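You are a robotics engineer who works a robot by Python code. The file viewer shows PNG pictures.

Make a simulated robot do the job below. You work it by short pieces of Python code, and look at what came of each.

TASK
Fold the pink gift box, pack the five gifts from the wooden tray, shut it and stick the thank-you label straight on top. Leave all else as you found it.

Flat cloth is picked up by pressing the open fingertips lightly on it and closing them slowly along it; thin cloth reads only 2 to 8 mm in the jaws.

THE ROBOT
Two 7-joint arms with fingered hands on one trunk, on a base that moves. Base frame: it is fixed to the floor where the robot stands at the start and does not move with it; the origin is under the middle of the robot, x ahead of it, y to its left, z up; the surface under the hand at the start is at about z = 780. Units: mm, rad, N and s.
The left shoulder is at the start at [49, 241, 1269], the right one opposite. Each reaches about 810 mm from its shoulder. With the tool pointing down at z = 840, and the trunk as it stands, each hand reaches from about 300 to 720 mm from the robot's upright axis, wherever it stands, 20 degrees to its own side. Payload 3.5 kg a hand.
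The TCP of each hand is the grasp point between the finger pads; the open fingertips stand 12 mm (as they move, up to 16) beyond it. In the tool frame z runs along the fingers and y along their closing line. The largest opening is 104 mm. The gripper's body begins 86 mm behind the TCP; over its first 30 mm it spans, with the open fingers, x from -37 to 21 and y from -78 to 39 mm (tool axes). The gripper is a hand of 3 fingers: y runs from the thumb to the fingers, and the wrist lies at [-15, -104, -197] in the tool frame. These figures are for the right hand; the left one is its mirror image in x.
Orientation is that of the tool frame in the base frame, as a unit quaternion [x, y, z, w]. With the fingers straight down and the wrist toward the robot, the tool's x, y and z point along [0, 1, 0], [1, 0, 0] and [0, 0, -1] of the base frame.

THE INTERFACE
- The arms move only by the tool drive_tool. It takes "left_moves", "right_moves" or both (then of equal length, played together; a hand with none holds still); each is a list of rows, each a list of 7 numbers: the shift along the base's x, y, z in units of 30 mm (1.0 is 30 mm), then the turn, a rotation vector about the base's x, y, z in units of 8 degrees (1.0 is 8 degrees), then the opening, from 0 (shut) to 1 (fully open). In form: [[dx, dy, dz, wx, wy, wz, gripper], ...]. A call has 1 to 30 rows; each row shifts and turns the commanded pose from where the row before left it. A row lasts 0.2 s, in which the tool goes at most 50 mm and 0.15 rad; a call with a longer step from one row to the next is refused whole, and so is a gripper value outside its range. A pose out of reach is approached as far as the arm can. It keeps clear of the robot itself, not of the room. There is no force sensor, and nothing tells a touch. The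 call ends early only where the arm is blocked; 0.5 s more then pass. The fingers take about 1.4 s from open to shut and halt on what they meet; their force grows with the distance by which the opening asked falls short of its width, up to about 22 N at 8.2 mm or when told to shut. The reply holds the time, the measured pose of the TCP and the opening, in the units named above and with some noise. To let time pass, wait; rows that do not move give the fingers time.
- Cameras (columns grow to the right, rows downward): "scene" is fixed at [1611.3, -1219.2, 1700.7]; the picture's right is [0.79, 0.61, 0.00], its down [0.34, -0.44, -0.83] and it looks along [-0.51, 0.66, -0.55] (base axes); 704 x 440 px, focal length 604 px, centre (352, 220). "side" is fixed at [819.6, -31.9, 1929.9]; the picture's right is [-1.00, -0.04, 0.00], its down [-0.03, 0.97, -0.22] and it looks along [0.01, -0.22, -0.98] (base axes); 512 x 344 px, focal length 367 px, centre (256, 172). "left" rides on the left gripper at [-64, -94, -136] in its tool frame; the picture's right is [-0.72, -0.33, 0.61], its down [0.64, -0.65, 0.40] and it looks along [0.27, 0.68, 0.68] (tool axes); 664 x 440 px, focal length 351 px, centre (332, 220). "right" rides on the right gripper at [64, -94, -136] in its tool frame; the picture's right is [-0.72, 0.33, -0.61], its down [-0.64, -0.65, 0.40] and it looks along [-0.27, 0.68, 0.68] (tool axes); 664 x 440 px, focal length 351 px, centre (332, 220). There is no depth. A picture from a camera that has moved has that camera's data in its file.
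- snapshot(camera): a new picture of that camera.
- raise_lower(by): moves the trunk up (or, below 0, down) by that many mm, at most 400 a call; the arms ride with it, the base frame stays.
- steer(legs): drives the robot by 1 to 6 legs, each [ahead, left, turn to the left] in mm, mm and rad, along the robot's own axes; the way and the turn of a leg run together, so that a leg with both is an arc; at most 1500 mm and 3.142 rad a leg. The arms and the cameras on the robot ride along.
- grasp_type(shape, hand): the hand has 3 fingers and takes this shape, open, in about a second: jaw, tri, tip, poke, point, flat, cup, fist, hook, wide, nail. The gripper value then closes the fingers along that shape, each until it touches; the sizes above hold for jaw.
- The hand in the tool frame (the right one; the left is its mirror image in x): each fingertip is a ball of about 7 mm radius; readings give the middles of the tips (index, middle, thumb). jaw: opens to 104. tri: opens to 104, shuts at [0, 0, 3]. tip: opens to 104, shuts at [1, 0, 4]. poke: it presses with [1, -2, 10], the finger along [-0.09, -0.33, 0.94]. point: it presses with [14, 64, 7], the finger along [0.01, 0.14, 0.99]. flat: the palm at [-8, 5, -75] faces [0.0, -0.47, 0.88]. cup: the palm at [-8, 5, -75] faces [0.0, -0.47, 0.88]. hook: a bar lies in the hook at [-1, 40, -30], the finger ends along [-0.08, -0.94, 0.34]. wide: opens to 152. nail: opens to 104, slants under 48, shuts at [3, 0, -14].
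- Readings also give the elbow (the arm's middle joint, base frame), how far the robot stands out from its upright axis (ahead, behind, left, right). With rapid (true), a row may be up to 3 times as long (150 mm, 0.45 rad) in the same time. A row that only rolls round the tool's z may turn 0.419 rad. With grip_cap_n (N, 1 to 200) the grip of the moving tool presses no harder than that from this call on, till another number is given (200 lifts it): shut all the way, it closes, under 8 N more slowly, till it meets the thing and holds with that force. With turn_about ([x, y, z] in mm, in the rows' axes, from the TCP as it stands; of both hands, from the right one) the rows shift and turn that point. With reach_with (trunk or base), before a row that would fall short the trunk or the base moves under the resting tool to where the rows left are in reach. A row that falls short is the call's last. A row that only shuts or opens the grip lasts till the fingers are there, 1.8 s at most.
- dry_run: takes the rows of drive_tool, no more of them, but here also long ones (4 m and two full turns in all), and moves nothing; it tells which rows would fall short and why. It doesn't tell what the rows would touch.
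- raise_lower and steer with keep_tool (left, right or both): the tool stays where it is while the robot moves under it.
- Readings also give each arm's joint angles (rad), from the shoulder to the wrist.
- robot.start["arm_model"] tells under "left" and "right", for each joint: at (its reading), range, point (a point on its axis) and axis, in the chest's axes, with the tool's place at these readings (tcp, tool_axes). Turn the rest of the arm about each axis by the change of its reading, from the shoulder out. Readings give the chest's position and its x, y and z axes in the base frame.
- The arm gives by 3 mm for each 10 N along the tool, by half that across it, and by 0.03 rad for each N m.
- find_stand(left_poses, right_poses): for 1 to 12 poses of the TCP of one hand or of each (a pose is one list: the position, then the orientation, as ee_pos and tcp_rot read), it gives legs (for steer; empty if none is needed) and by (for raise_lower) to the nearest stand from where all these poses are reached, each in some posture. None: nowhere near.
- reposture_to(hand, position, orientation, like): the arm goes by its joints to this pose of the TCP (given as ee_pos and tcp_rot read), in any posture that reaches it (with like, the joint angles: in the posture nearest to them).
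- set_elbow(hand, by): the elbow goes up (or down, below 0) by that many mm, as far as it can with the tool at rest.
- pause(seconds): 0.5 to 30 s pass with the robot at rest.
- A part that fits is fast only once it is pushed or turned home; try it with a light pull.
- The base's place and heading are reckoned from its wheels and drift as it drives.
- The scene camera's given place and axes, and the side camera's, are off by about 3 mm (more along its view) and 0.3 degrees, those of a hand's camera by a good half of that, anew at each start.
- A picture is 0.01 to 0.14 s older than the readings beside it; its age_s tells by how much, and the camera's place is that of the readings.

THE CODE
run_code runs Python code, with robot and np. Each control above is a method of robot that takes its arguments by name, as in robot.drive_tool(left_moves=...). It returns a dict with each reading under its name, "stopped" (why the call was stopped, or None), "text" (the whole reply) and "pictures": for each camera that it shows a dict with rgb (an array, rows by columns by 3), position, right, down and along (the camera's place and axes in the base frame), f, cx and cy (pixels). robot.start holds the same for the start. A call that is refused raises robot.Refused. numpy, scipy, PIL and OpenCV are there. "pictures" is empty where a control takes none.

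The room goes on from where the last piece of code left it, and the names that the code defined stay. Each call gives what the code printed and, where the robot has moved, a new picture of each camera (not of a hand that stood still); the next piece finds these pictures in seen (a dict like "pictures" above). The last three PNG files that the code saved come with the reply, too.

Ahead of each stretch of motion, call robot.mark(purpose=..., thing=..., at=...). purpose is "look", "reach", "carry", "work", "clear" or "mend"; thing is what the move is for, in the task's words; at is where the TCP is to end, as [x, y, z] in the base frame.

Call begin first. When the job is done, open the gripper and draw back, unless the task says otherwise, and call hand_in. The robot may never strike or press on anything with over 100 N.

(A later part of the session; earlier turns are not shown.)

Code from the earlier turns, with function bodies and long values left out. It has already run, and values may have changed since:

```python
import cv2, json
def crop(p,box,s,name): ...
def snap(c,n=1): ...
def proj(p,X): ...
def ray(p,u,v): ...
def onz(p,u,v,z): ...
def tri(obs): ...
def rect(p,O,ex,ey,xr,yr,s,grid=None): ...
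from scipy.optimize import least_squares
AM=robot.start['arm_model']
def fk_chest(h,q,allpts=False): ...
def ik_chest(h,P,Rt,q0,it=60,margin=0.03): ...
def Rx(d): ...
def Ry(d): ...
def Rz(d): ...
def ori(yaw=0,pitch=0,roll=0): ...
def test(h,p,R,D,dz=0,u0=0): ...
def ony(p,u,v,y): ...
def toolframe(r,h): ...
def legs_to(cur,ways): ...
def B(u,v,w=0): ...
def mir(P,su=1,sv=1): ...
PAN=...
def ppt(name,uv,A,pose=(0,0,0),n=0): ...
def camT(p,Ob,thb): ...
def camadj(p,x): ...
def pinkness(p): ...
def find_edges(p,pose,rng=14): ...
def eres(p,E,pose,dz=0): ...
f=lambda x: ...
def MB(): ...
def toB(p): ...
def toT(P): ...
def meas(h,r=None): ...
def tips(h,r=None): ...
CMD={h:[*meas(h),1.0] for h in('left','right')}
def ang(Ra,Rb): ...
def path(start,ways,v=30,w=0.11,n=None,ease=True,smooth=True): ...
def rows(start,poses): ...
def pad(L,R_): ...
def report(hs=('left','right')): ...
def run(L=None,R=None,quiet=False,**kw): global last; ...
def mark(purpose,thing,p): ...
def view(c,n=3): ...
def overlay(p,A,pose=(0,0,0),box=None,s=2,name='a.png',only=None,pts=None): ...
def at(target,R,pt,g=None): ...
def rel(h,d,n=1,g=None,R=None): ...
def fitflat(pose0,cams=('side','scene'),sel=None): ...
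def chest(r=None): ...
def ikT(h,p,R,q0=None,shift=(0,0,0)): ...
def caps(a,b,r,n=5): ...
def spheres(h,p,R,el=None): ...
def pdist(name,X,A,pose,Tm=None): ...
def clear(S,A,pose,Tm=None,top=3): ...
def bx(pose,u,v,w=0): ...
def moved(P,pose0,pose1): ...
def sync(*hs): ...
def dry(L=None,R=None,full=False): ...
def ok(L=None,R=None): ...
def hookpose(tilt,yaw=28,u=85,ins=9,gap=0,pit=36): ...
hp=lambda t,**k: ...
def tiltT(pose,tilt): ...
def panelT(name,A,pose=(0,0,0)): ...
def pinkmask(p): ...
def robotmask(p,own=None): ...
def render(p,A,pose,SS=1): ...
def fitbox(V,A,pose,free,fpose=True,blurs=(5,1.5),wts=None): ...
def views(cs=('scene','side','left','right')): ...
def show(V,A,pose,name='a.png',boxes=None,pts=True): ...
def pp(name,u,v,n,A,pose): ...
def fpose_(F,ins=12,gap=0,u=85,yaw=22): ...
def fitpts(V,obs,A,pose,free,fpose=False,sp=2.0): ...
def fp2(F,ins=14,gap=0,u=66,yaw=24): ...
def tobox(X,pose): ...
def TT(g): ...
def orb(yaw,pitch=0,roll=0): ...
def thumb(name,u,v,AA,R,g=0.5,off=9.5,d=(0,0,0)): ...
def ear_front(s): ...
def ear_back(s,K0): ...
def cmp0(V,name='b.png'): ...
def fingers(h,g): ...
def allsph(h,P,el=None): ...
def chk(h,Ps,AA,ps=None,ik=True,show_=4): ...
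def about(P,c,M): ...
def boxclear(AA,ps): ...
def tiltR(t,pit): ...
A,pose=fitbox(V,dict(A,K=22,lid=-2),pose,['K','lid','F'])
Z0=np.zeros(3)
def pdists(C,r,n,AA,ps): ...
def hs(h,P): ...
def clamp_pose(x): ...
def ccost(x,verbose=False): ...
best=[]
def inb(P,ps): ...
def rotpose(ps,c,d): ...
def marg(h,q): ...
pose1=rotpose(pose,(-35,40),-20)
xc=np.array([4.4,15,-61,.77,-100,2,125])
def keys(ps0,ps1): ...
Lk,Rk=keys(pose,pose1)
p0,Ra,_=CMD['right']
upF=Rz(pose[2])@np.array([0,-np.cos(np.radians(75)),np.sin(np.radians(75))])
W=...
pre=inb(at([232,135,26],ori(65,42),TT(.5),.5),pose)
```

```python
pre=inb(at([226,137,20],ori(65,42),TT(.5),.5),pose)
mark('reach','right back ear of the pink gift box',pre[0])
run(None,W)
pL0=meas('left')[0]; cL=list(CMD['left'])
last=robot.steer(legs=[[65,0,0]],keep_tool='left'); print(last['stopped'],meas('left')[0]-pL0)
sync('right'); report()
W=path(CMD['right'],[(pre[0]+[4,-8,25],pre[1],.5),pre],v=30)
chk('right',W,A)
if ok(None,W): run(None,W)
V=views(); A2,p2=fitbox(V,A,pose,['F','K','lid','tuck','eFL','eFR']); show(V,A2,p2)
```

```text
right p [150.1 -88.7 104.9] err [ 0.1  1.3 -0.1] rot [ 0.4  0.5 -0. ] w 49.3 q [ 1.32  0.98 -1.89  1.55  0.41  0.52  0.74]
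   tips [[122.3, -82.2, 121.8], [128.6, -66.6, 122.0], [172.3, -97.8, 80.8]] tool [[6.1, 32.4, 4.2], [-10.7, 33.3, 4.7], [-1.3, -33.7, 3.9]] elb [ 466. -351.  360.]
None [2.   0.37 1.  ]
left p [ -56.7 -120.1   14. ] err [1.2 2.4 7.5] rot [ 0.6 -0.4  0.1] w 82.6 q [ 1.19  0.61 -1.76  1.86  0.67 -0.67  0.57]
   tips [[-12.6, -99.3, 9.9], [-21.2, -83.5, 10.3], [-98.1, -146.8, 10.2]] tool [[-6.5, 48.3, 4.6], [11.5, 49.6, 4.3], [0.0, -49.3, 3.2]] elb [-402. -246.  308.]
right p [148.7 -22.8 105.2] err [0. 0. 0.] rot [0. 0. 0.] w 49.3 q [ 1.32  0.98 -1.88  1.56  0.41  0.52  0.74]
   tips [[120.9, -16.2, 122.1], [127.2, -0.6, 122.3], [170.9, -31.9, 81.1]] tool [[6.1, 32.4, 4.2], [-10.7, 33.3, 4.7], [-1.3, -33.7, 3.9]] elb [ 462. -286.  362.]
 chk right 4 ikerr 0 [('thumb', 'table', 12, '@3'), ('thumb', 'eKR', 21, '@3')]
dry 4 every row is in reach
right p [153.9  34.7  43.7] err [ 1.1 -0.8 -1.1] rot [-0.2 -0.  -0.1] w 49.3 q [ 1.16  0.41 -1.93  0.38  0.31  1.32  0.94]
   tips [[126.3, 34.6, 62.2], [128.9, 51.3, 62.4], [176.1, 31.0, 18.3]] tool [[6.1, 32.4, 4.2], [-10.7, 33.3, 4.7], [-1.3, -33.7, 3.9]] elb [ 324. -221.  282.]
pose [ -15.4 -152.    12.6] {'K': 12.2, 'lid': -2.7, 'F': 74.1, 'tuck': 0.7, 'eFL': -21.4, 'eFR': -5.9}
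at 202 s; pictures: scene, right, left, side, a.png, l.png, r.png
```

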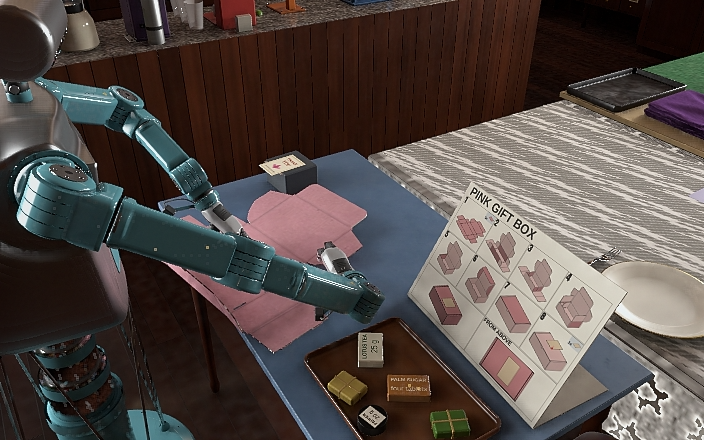

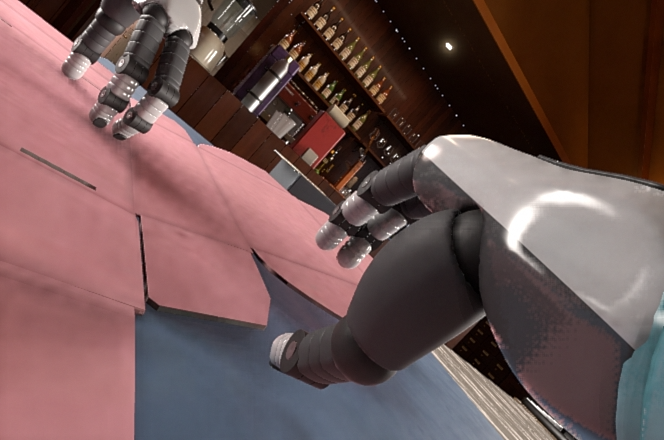

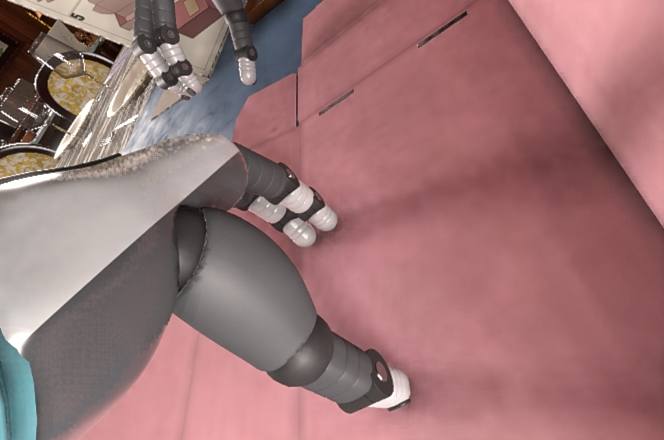

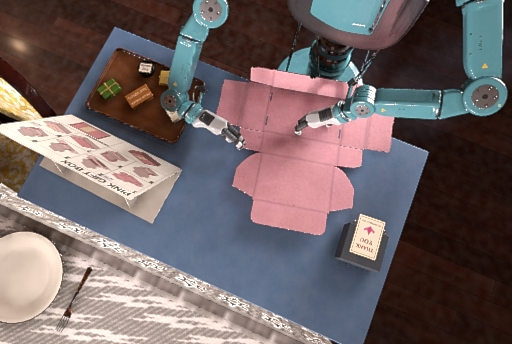

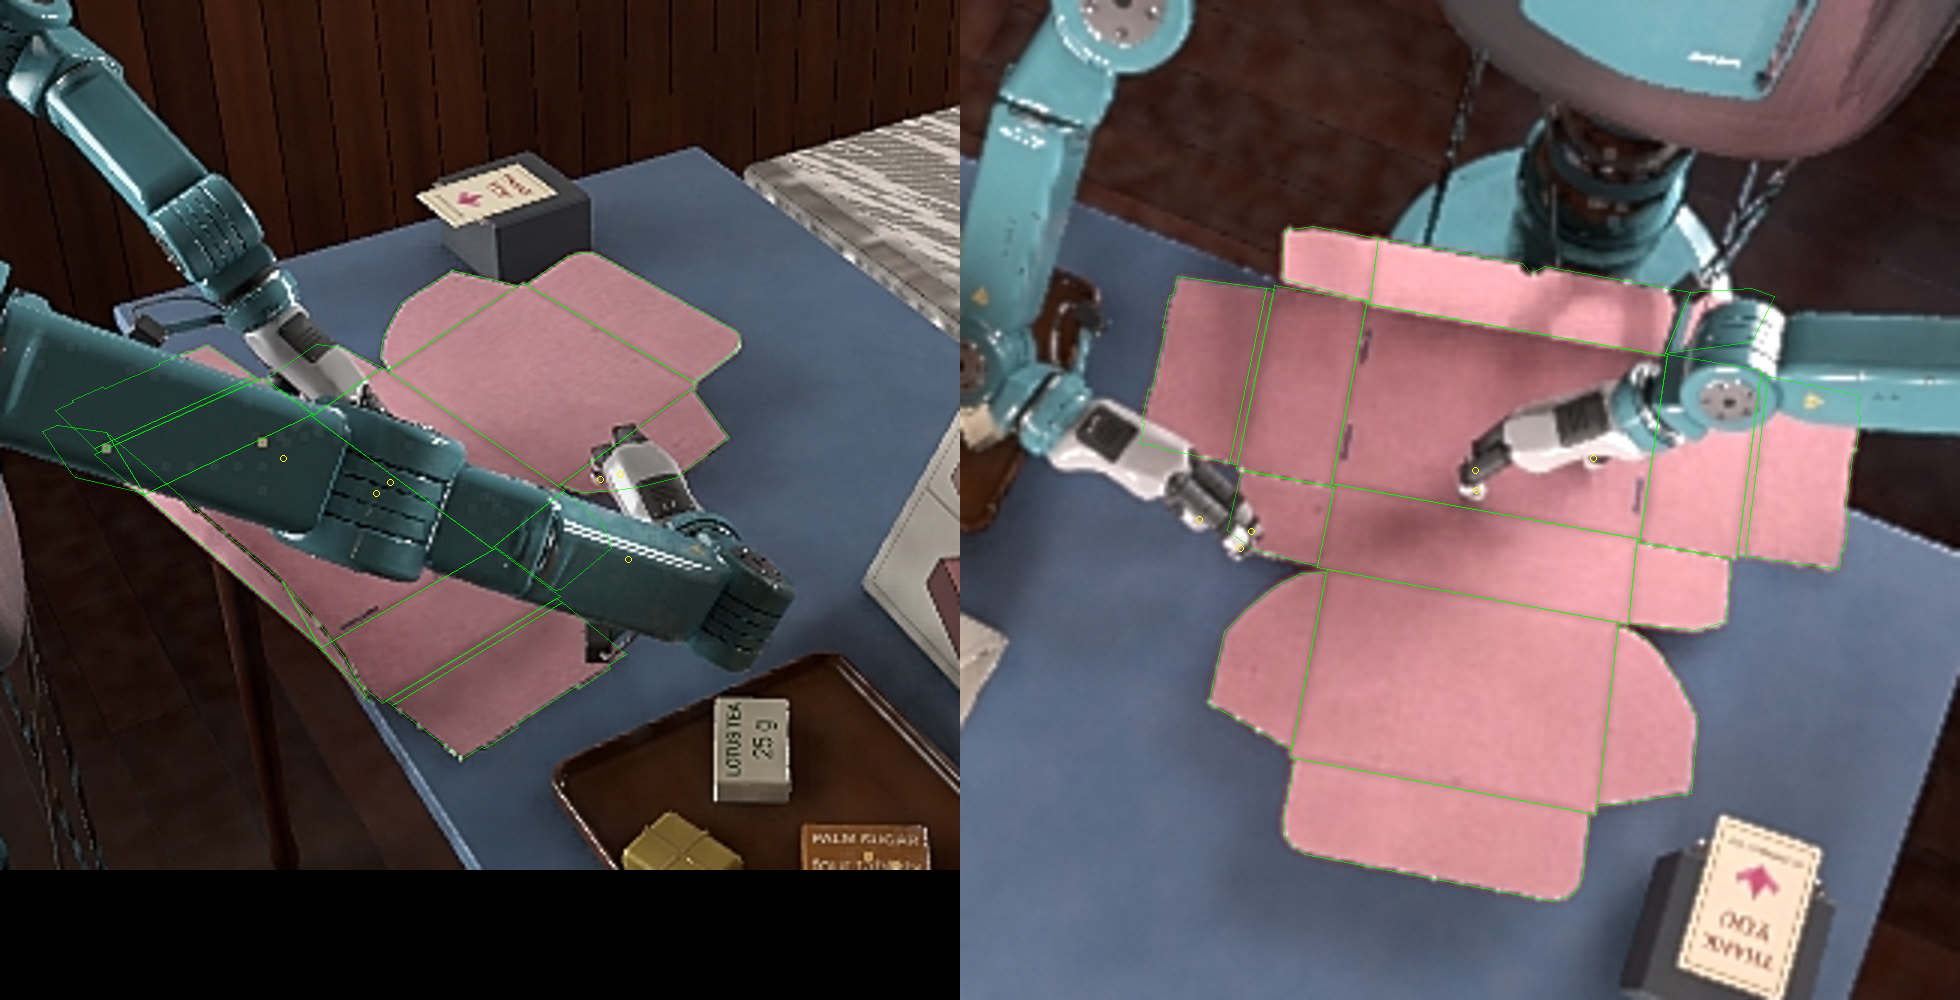

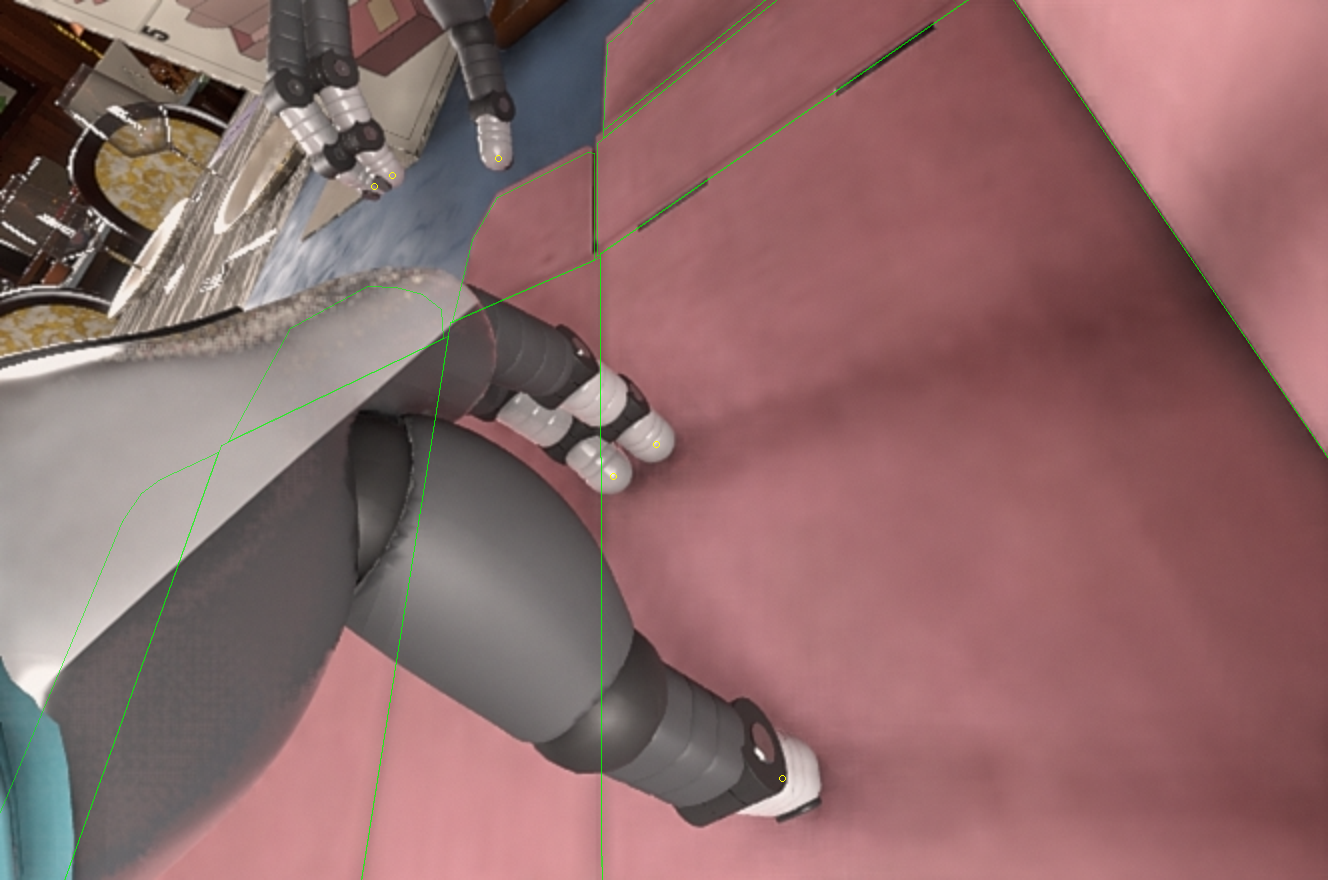

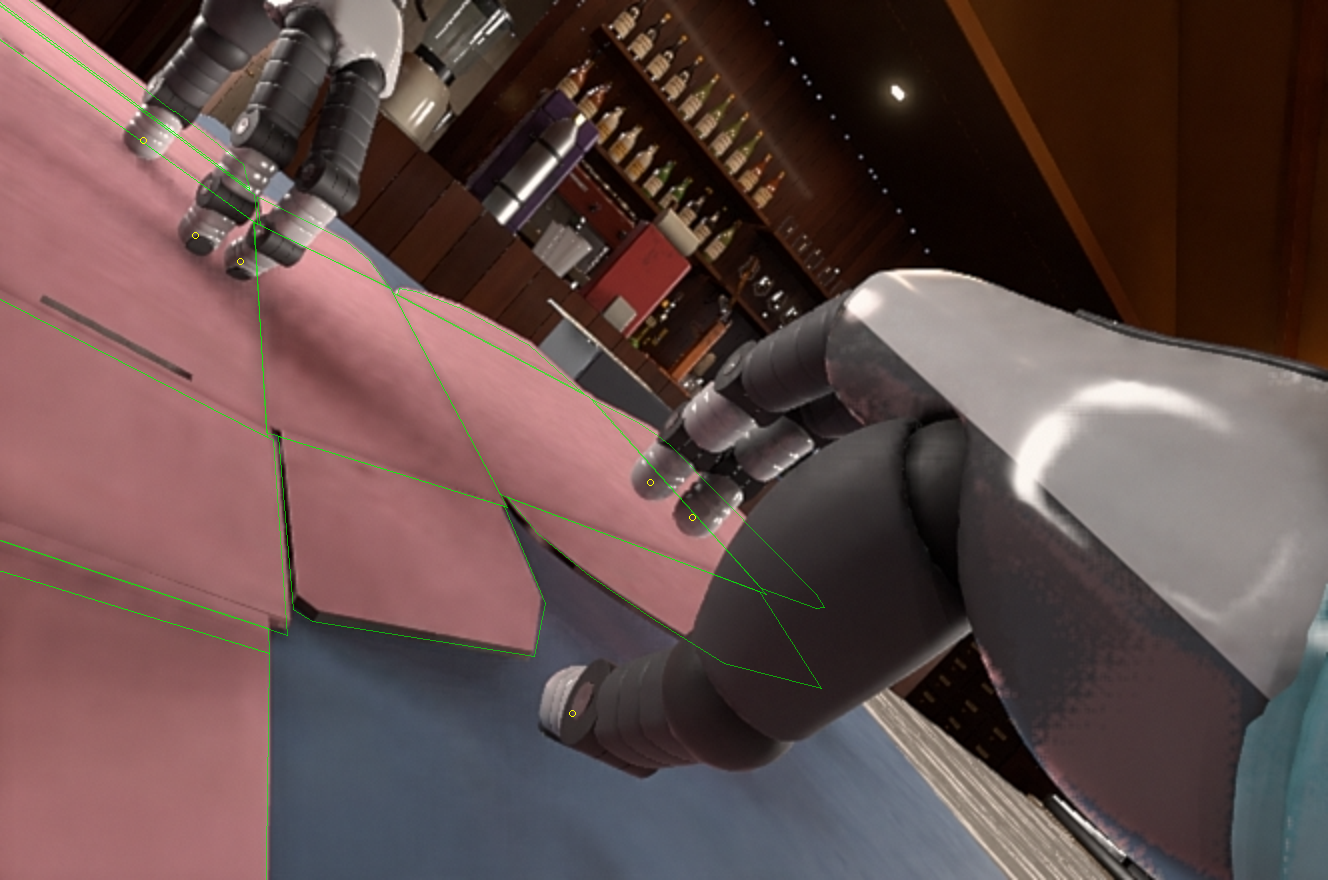

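```python
A=dict(A2,eFL=-7); pose=p2
def eK(e,K,yaw,pit,t=60,rho=52,g=.5): return thumb('eKR',125.5+t,81.5+rho,{'K':K,'eKR':e},orb(yaw,pit),g=g)
a=inb(at([214,137,9],ori(65,42),TT(.5),.5),pose); b=inb(at([199,137,9],ori(65,42),TT(.5),.5),pose); c=inb(at([190,136,12],ori(65,42),TT(.5),.5),pose)
W=path(CMD['right'],[a,b,c,eK(16,15,65,41,t=64),eK(32,17,66,38,t=62)],v=12)
chk('right',W,A); mark('work','right back ear of the pink gift box',W[-1][0])
if ok(None,W): run(None,W)
V=views(); A2,p2=fitbox(V,dict(A,eKR=32,K=16),pose,['K','lid','eKR']); show(V,A2,p2)
```

```text
chk right 7 ikerr 0 [('thumb', 'eKR', -9, '@3'), ('thumb', 'table', 3, '@1'), ('fing', 'dR', 26, '@2'), ('fing', 'eKR', 28, '@2')]
dry 7 every row is in reach
right p [113.8  13.7  63.2] err [ 1.7 -0.1  0.2] rot [-0.  -0.4 -0.1] w 51.0 q [ 1.3   0.6  -1.96  0.97  0.25  0.93  0.92]
   tips [[84.9, 13.4, 79.6], [87.3, 30.0, 79.8], [138.2, 8.9, 40.5]] tool [[6.1, 32.4, 4.2], [-10.7, 33.3, 4.7], [-0.1, -33.6, 2.8]] elb [ 380. -222.  327.]
pose [ -31.6 -159.8   13.2] {'K': 10.6, 'lid': -2.1, 'F': 74.1, 'tuck': 0.7, 'eFL': -7.0, 'eFR': -5.9, 'eKR': 2.0}
at 204 s; pictures: scene, right, left, side, a.png, l.png, r.png
```

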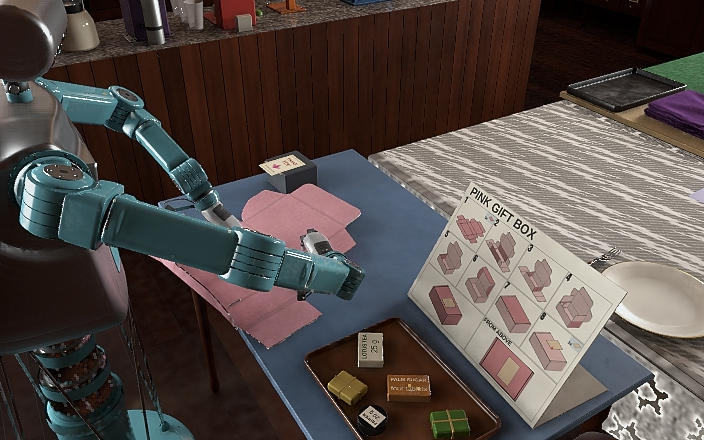

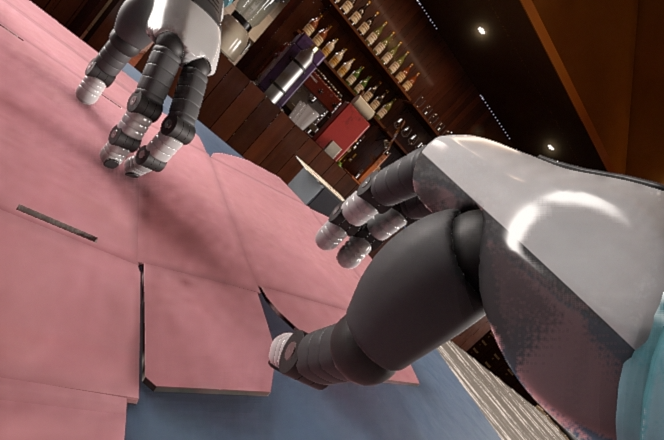

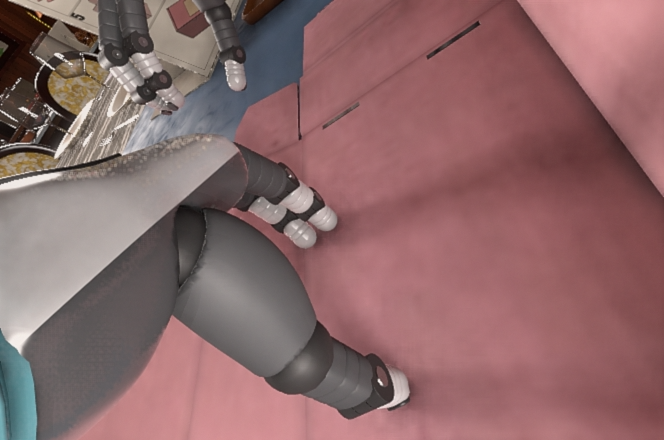

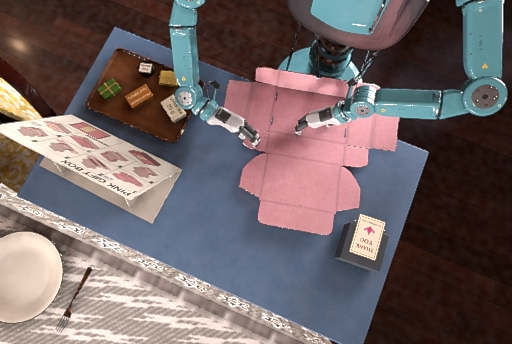

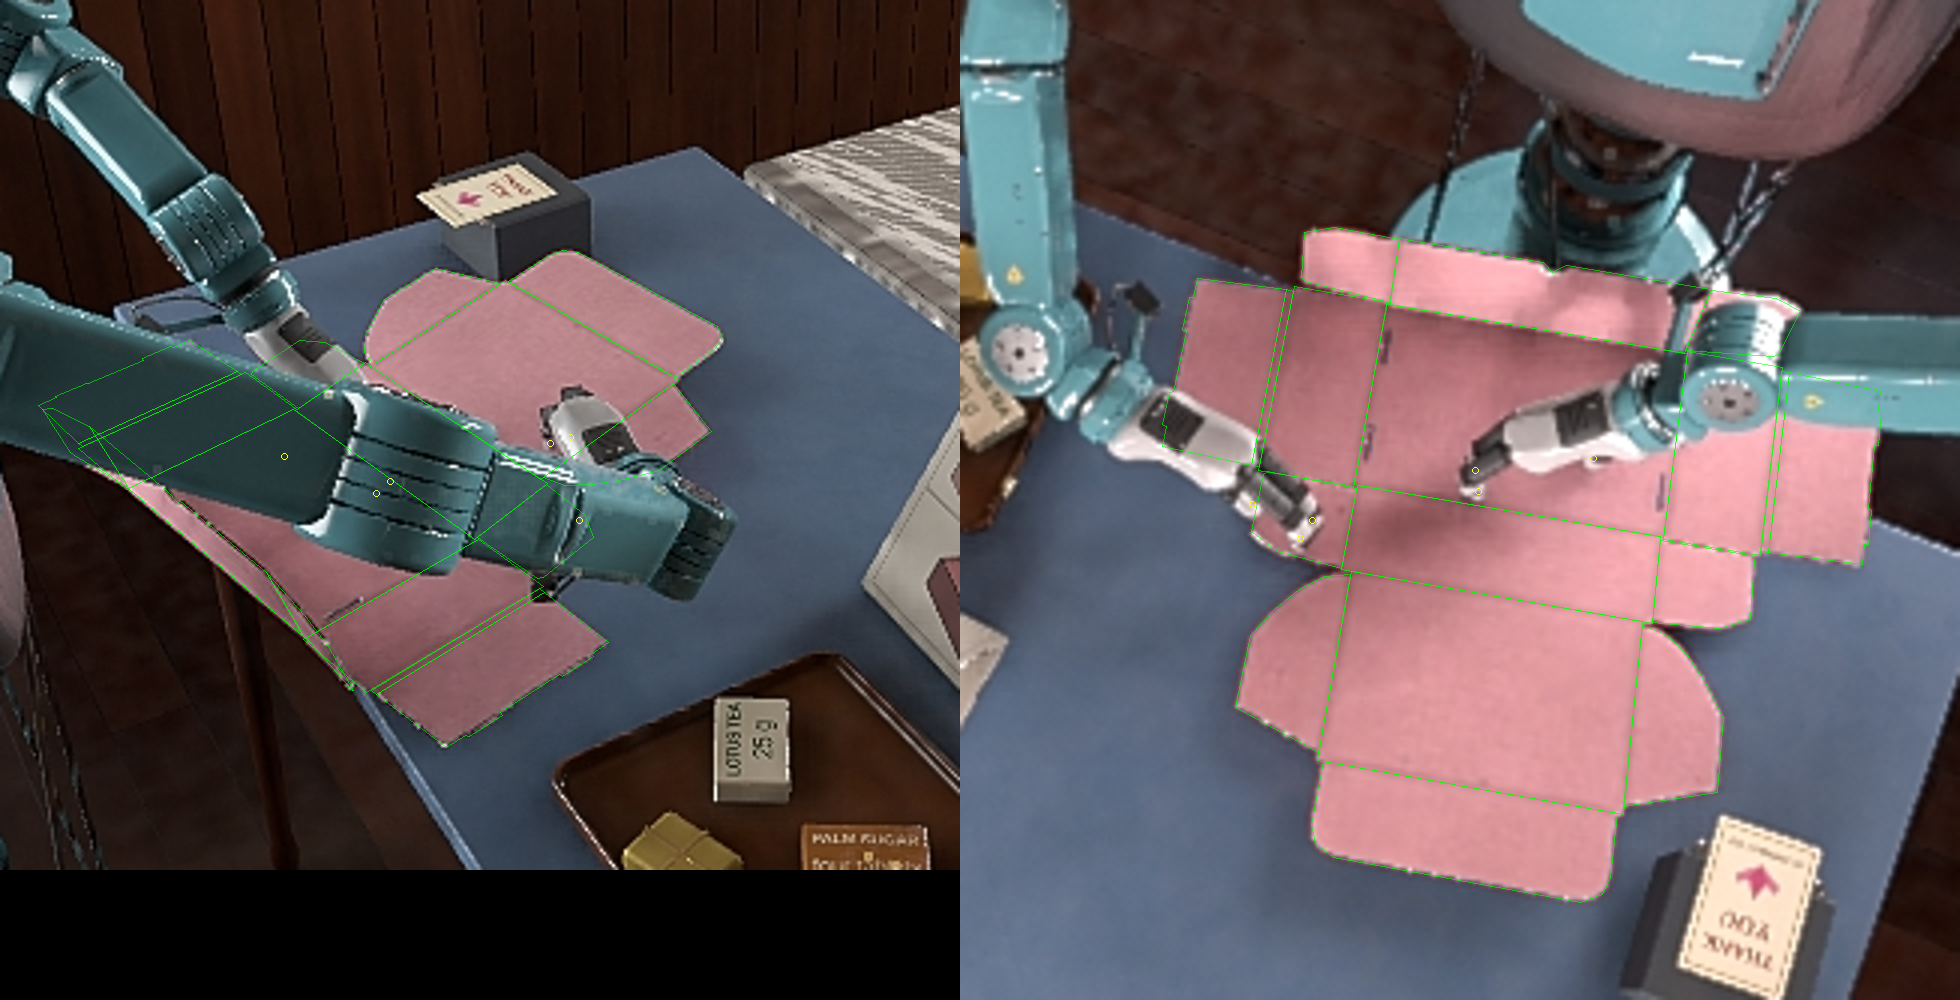

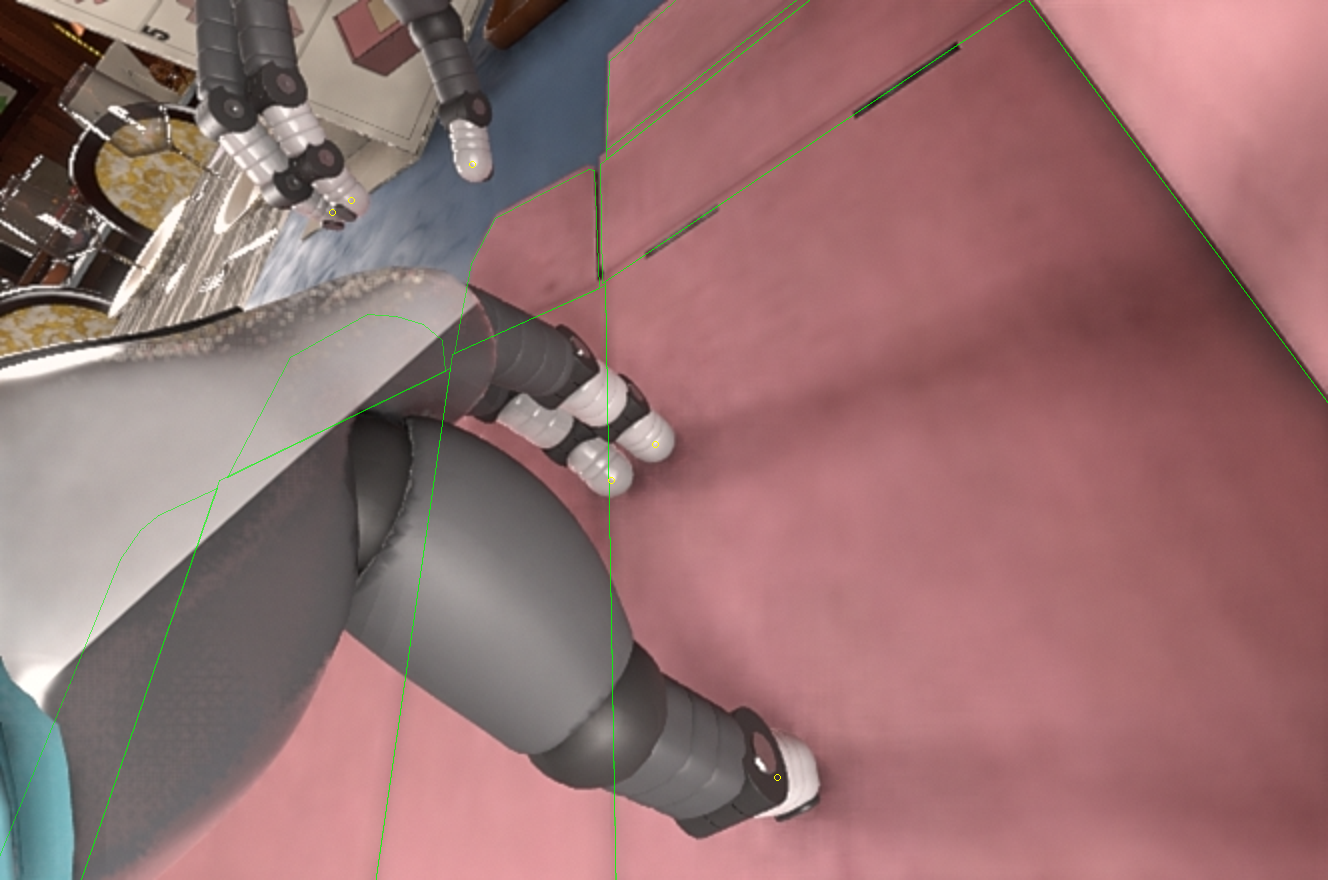

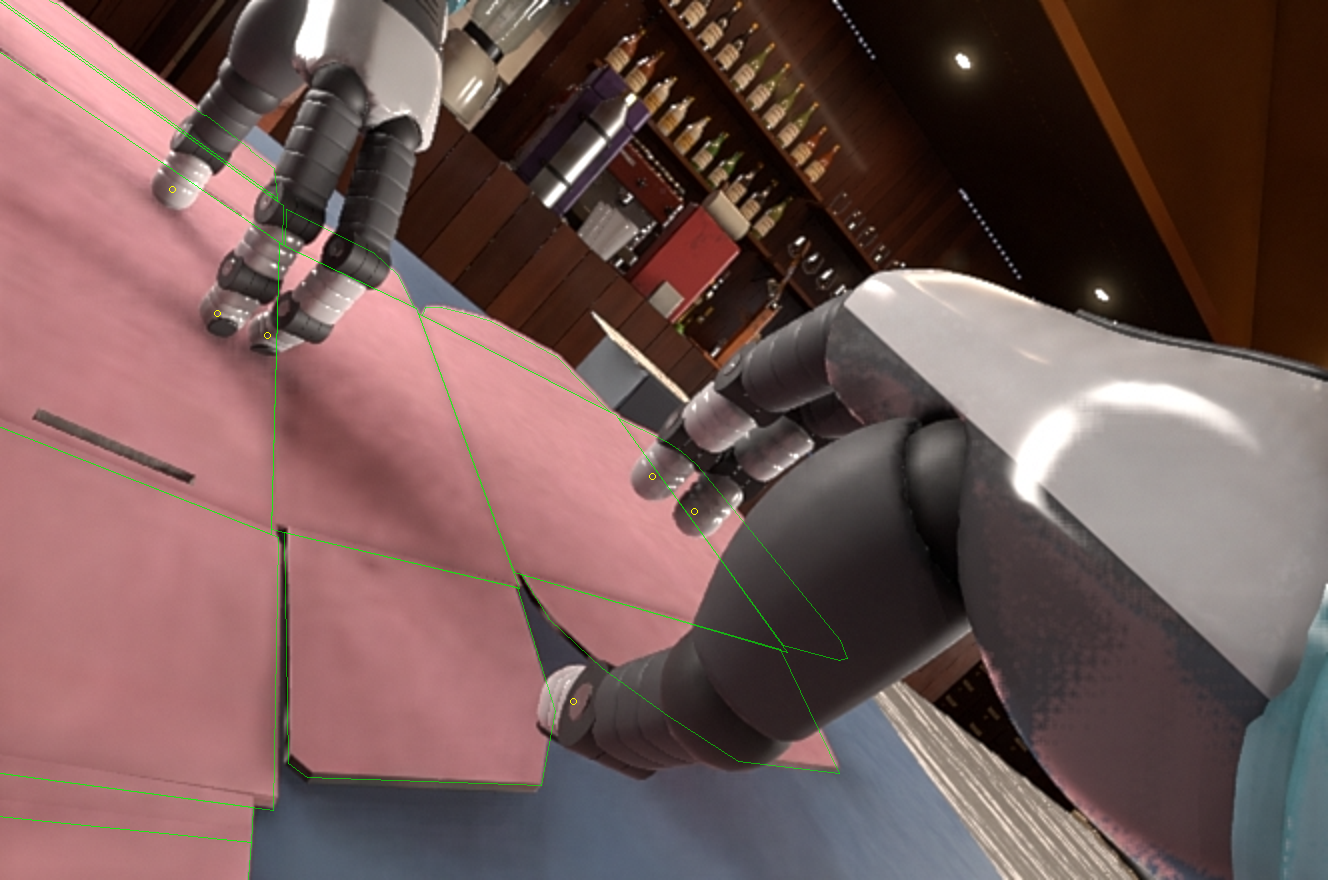

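```python
A=dict(A2); pose=p2
a=inb(at([220,136,24],ori(65,42),TT(.5),.5),pose); b=inb(at([217,137,7.5],ori(65,42),TT(.5),.5),pose)
W=path(CMD['right'],[a,b],v=14); W+=[W[-1]]
chk('right',W,A); mark('mend','right back ear of the pink gift box',b[0])
run(None,W)
V={c:view(c,3) for c in('left','right')}; print(tobox(tips('right')[2],pose))
overlay(V['right'],A,pose,(120,240,380,420),5,'r.png',pts=tips('right')); overlay(V['left'],A,pose,(190,30,330,170),6,'l.png',pts=tips('right'))
```

```text
chk right 5 ikerr 0 [('thumb', 'table', 0, '@3'), ('thumb', 'eKR', 8, '@2'), ('fing', 'eKR', 27, '@4')]
right p [128.   27.2  32.2] err [ 2.1 -0.7 -0.1] rot [-0.1 -0.1 -0.2] w 50.1 q [ 1.15  0.41 -1.9   0.47  0.29  1.24  0.91]
   tips [[100.4, 26.8, 50.7], [102.9, 43.5, 50.9], [149.9, 23.0, 8.1]] tool [[6.1, 32.4, 4.2], [-10.7, 33.3, 4.7], [-0.5, -32.7, 3.1]] elb [ 323. -221.  280.]
[218.4  136.53   8.05]
at 205 s; pictures: scene, right, side, r.png, l.png
```

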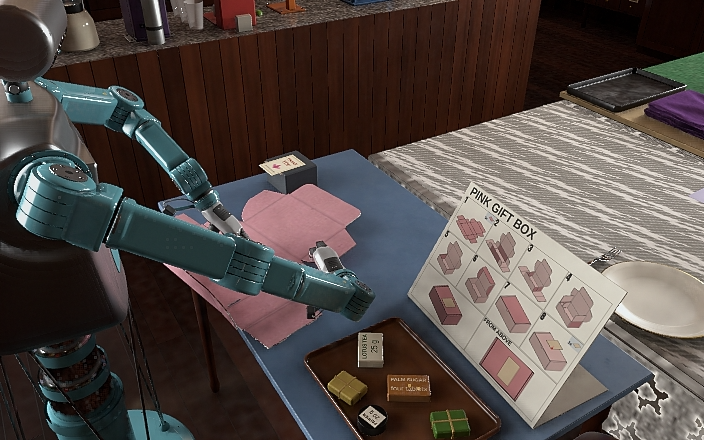

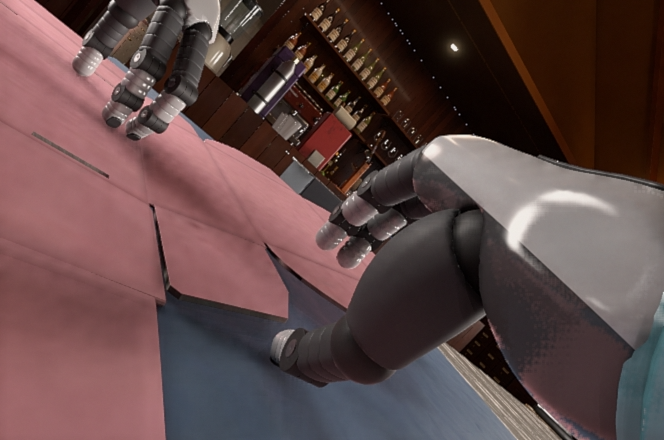

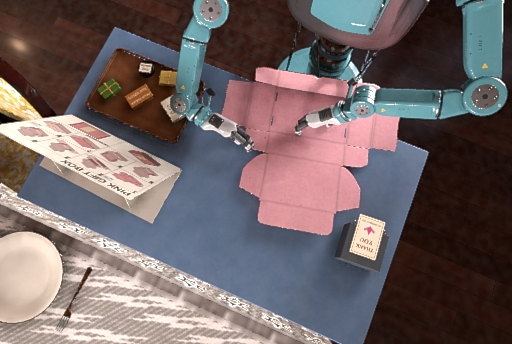

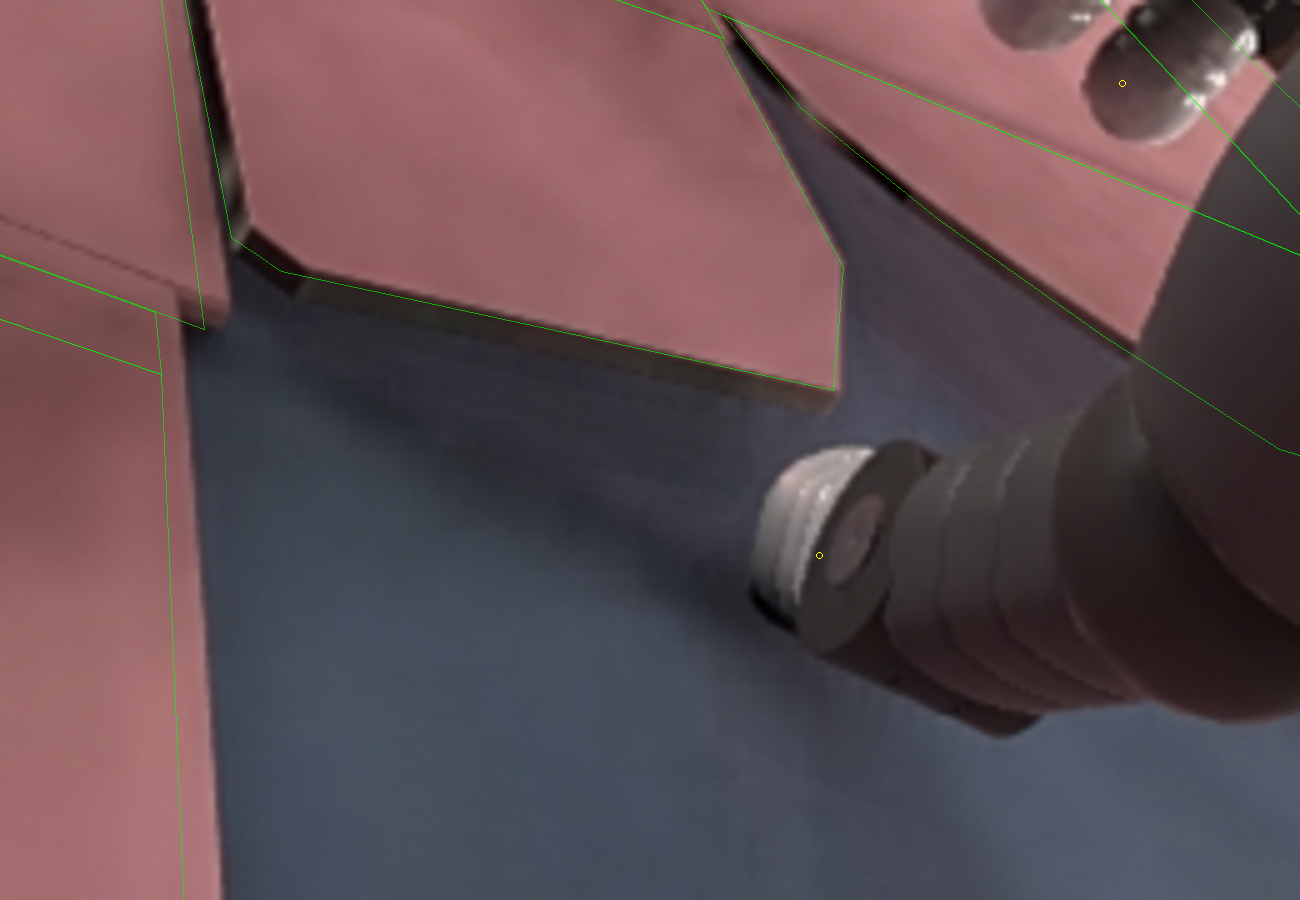

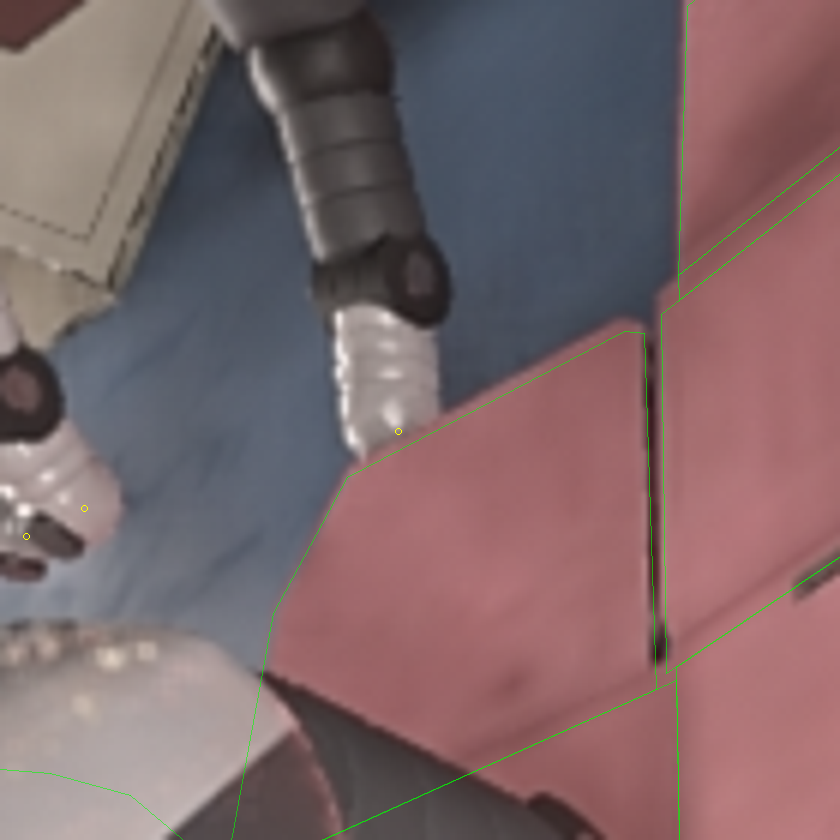

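```python
def tr(*obs):
    Am=np.zeros((3,3));b=np.zeros(3);Rs=[]
    for p,(x,y) in obs:
        d=p['along']+p['right']*(x-p['cx'])/p['f']+p['down']*(y-p['cy'])/p['f']; d/=np.linalg.norm(d); M=np.eye(3)-np.outer(d,d); w=1/np.linalg.norm(p['position']-[0,-100,30])**2; Am+=M*w; b+=M@p['position']*w; Rs.append((M,p['position']))
    X=np.linalg.solve(Am,b); return X,[round(float(np.linalg.norm(M@(X-o))),1) for M,o in Rs]
for nm,a,b in[('corner',(287,318),(248.7,108)),('c2',(288.6,293),(235.5,131.5)),('c3',(181,295),(294.5,83)),('SR',(165.6,301),(299.5,79))]:
    X,e=tr((V['right'],a),(V['left'],b)); print(nm,tobox(X,pose).round(1),e)
print(proj(V['right'],tips('right')[2]),proj(V['left'],tips('right')[2]))
```

```text
corner [204.  138.7  15.1] [0.4, 0.2]
c2 [179.2 152.4  16.8] [0.2, 0.1]
c3 [205.1  87.    5.7] [1.2, 0.6]
SR [208.7  82.2   3.8] [0.8, 0.4]
[283.92 351.  ] [256.47 101.89]
at 205 s; pictures: none, as the robot has not moved
```

```python
Rq=ori(65,42)
pts=[(213,137,7.3),(209,137,7.3),(206,137,7.5),(205,136.5,11),(204,136,17),(202,135,24),(198.5,133.5,31),(194,132,38),(189,130,44)]
W=[inb(at(p,Rq,TT(.5),.5),pose) for p in pts]
mark('work','right back ear of the pink gift box',W[-1][0]); run(None,W)
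V=views(); A2,p2=fitbox(V,dict(A,eKR=28,K=16),pose,['K','lid','eKR']); show(V,A2,p2)
```

```text
right p [101.9  15.   68.8] err [1.7 0.3 0. ] rot [-0.2 -0.2 -0.3] w 51.3 q [ 1.28  0.58 -1.95  0.95  0.33  0.96  0.86]
   tips [[74.2, 14.7, 87.2], [76.8, 31.3, 87.4], [124.5, 9.5, 43.9]] tool [[6.1, 32.4, 4.2], [-10.7, 33.3, 4.7], [0.5, -34.0, 3.1]] elb [ 371. -222.  318.]
pose [ -35.6 -161.5   13.4] {'K': 10.5, 'lid': -1.6, 'F': 74.1, 'tuck': 0.7, 'eFL': -7.0, 'eFR': -5.9, 'eKR': 2.9}
at 207 s; pictures: scene, right, side, a.png, l.png, r.png
```

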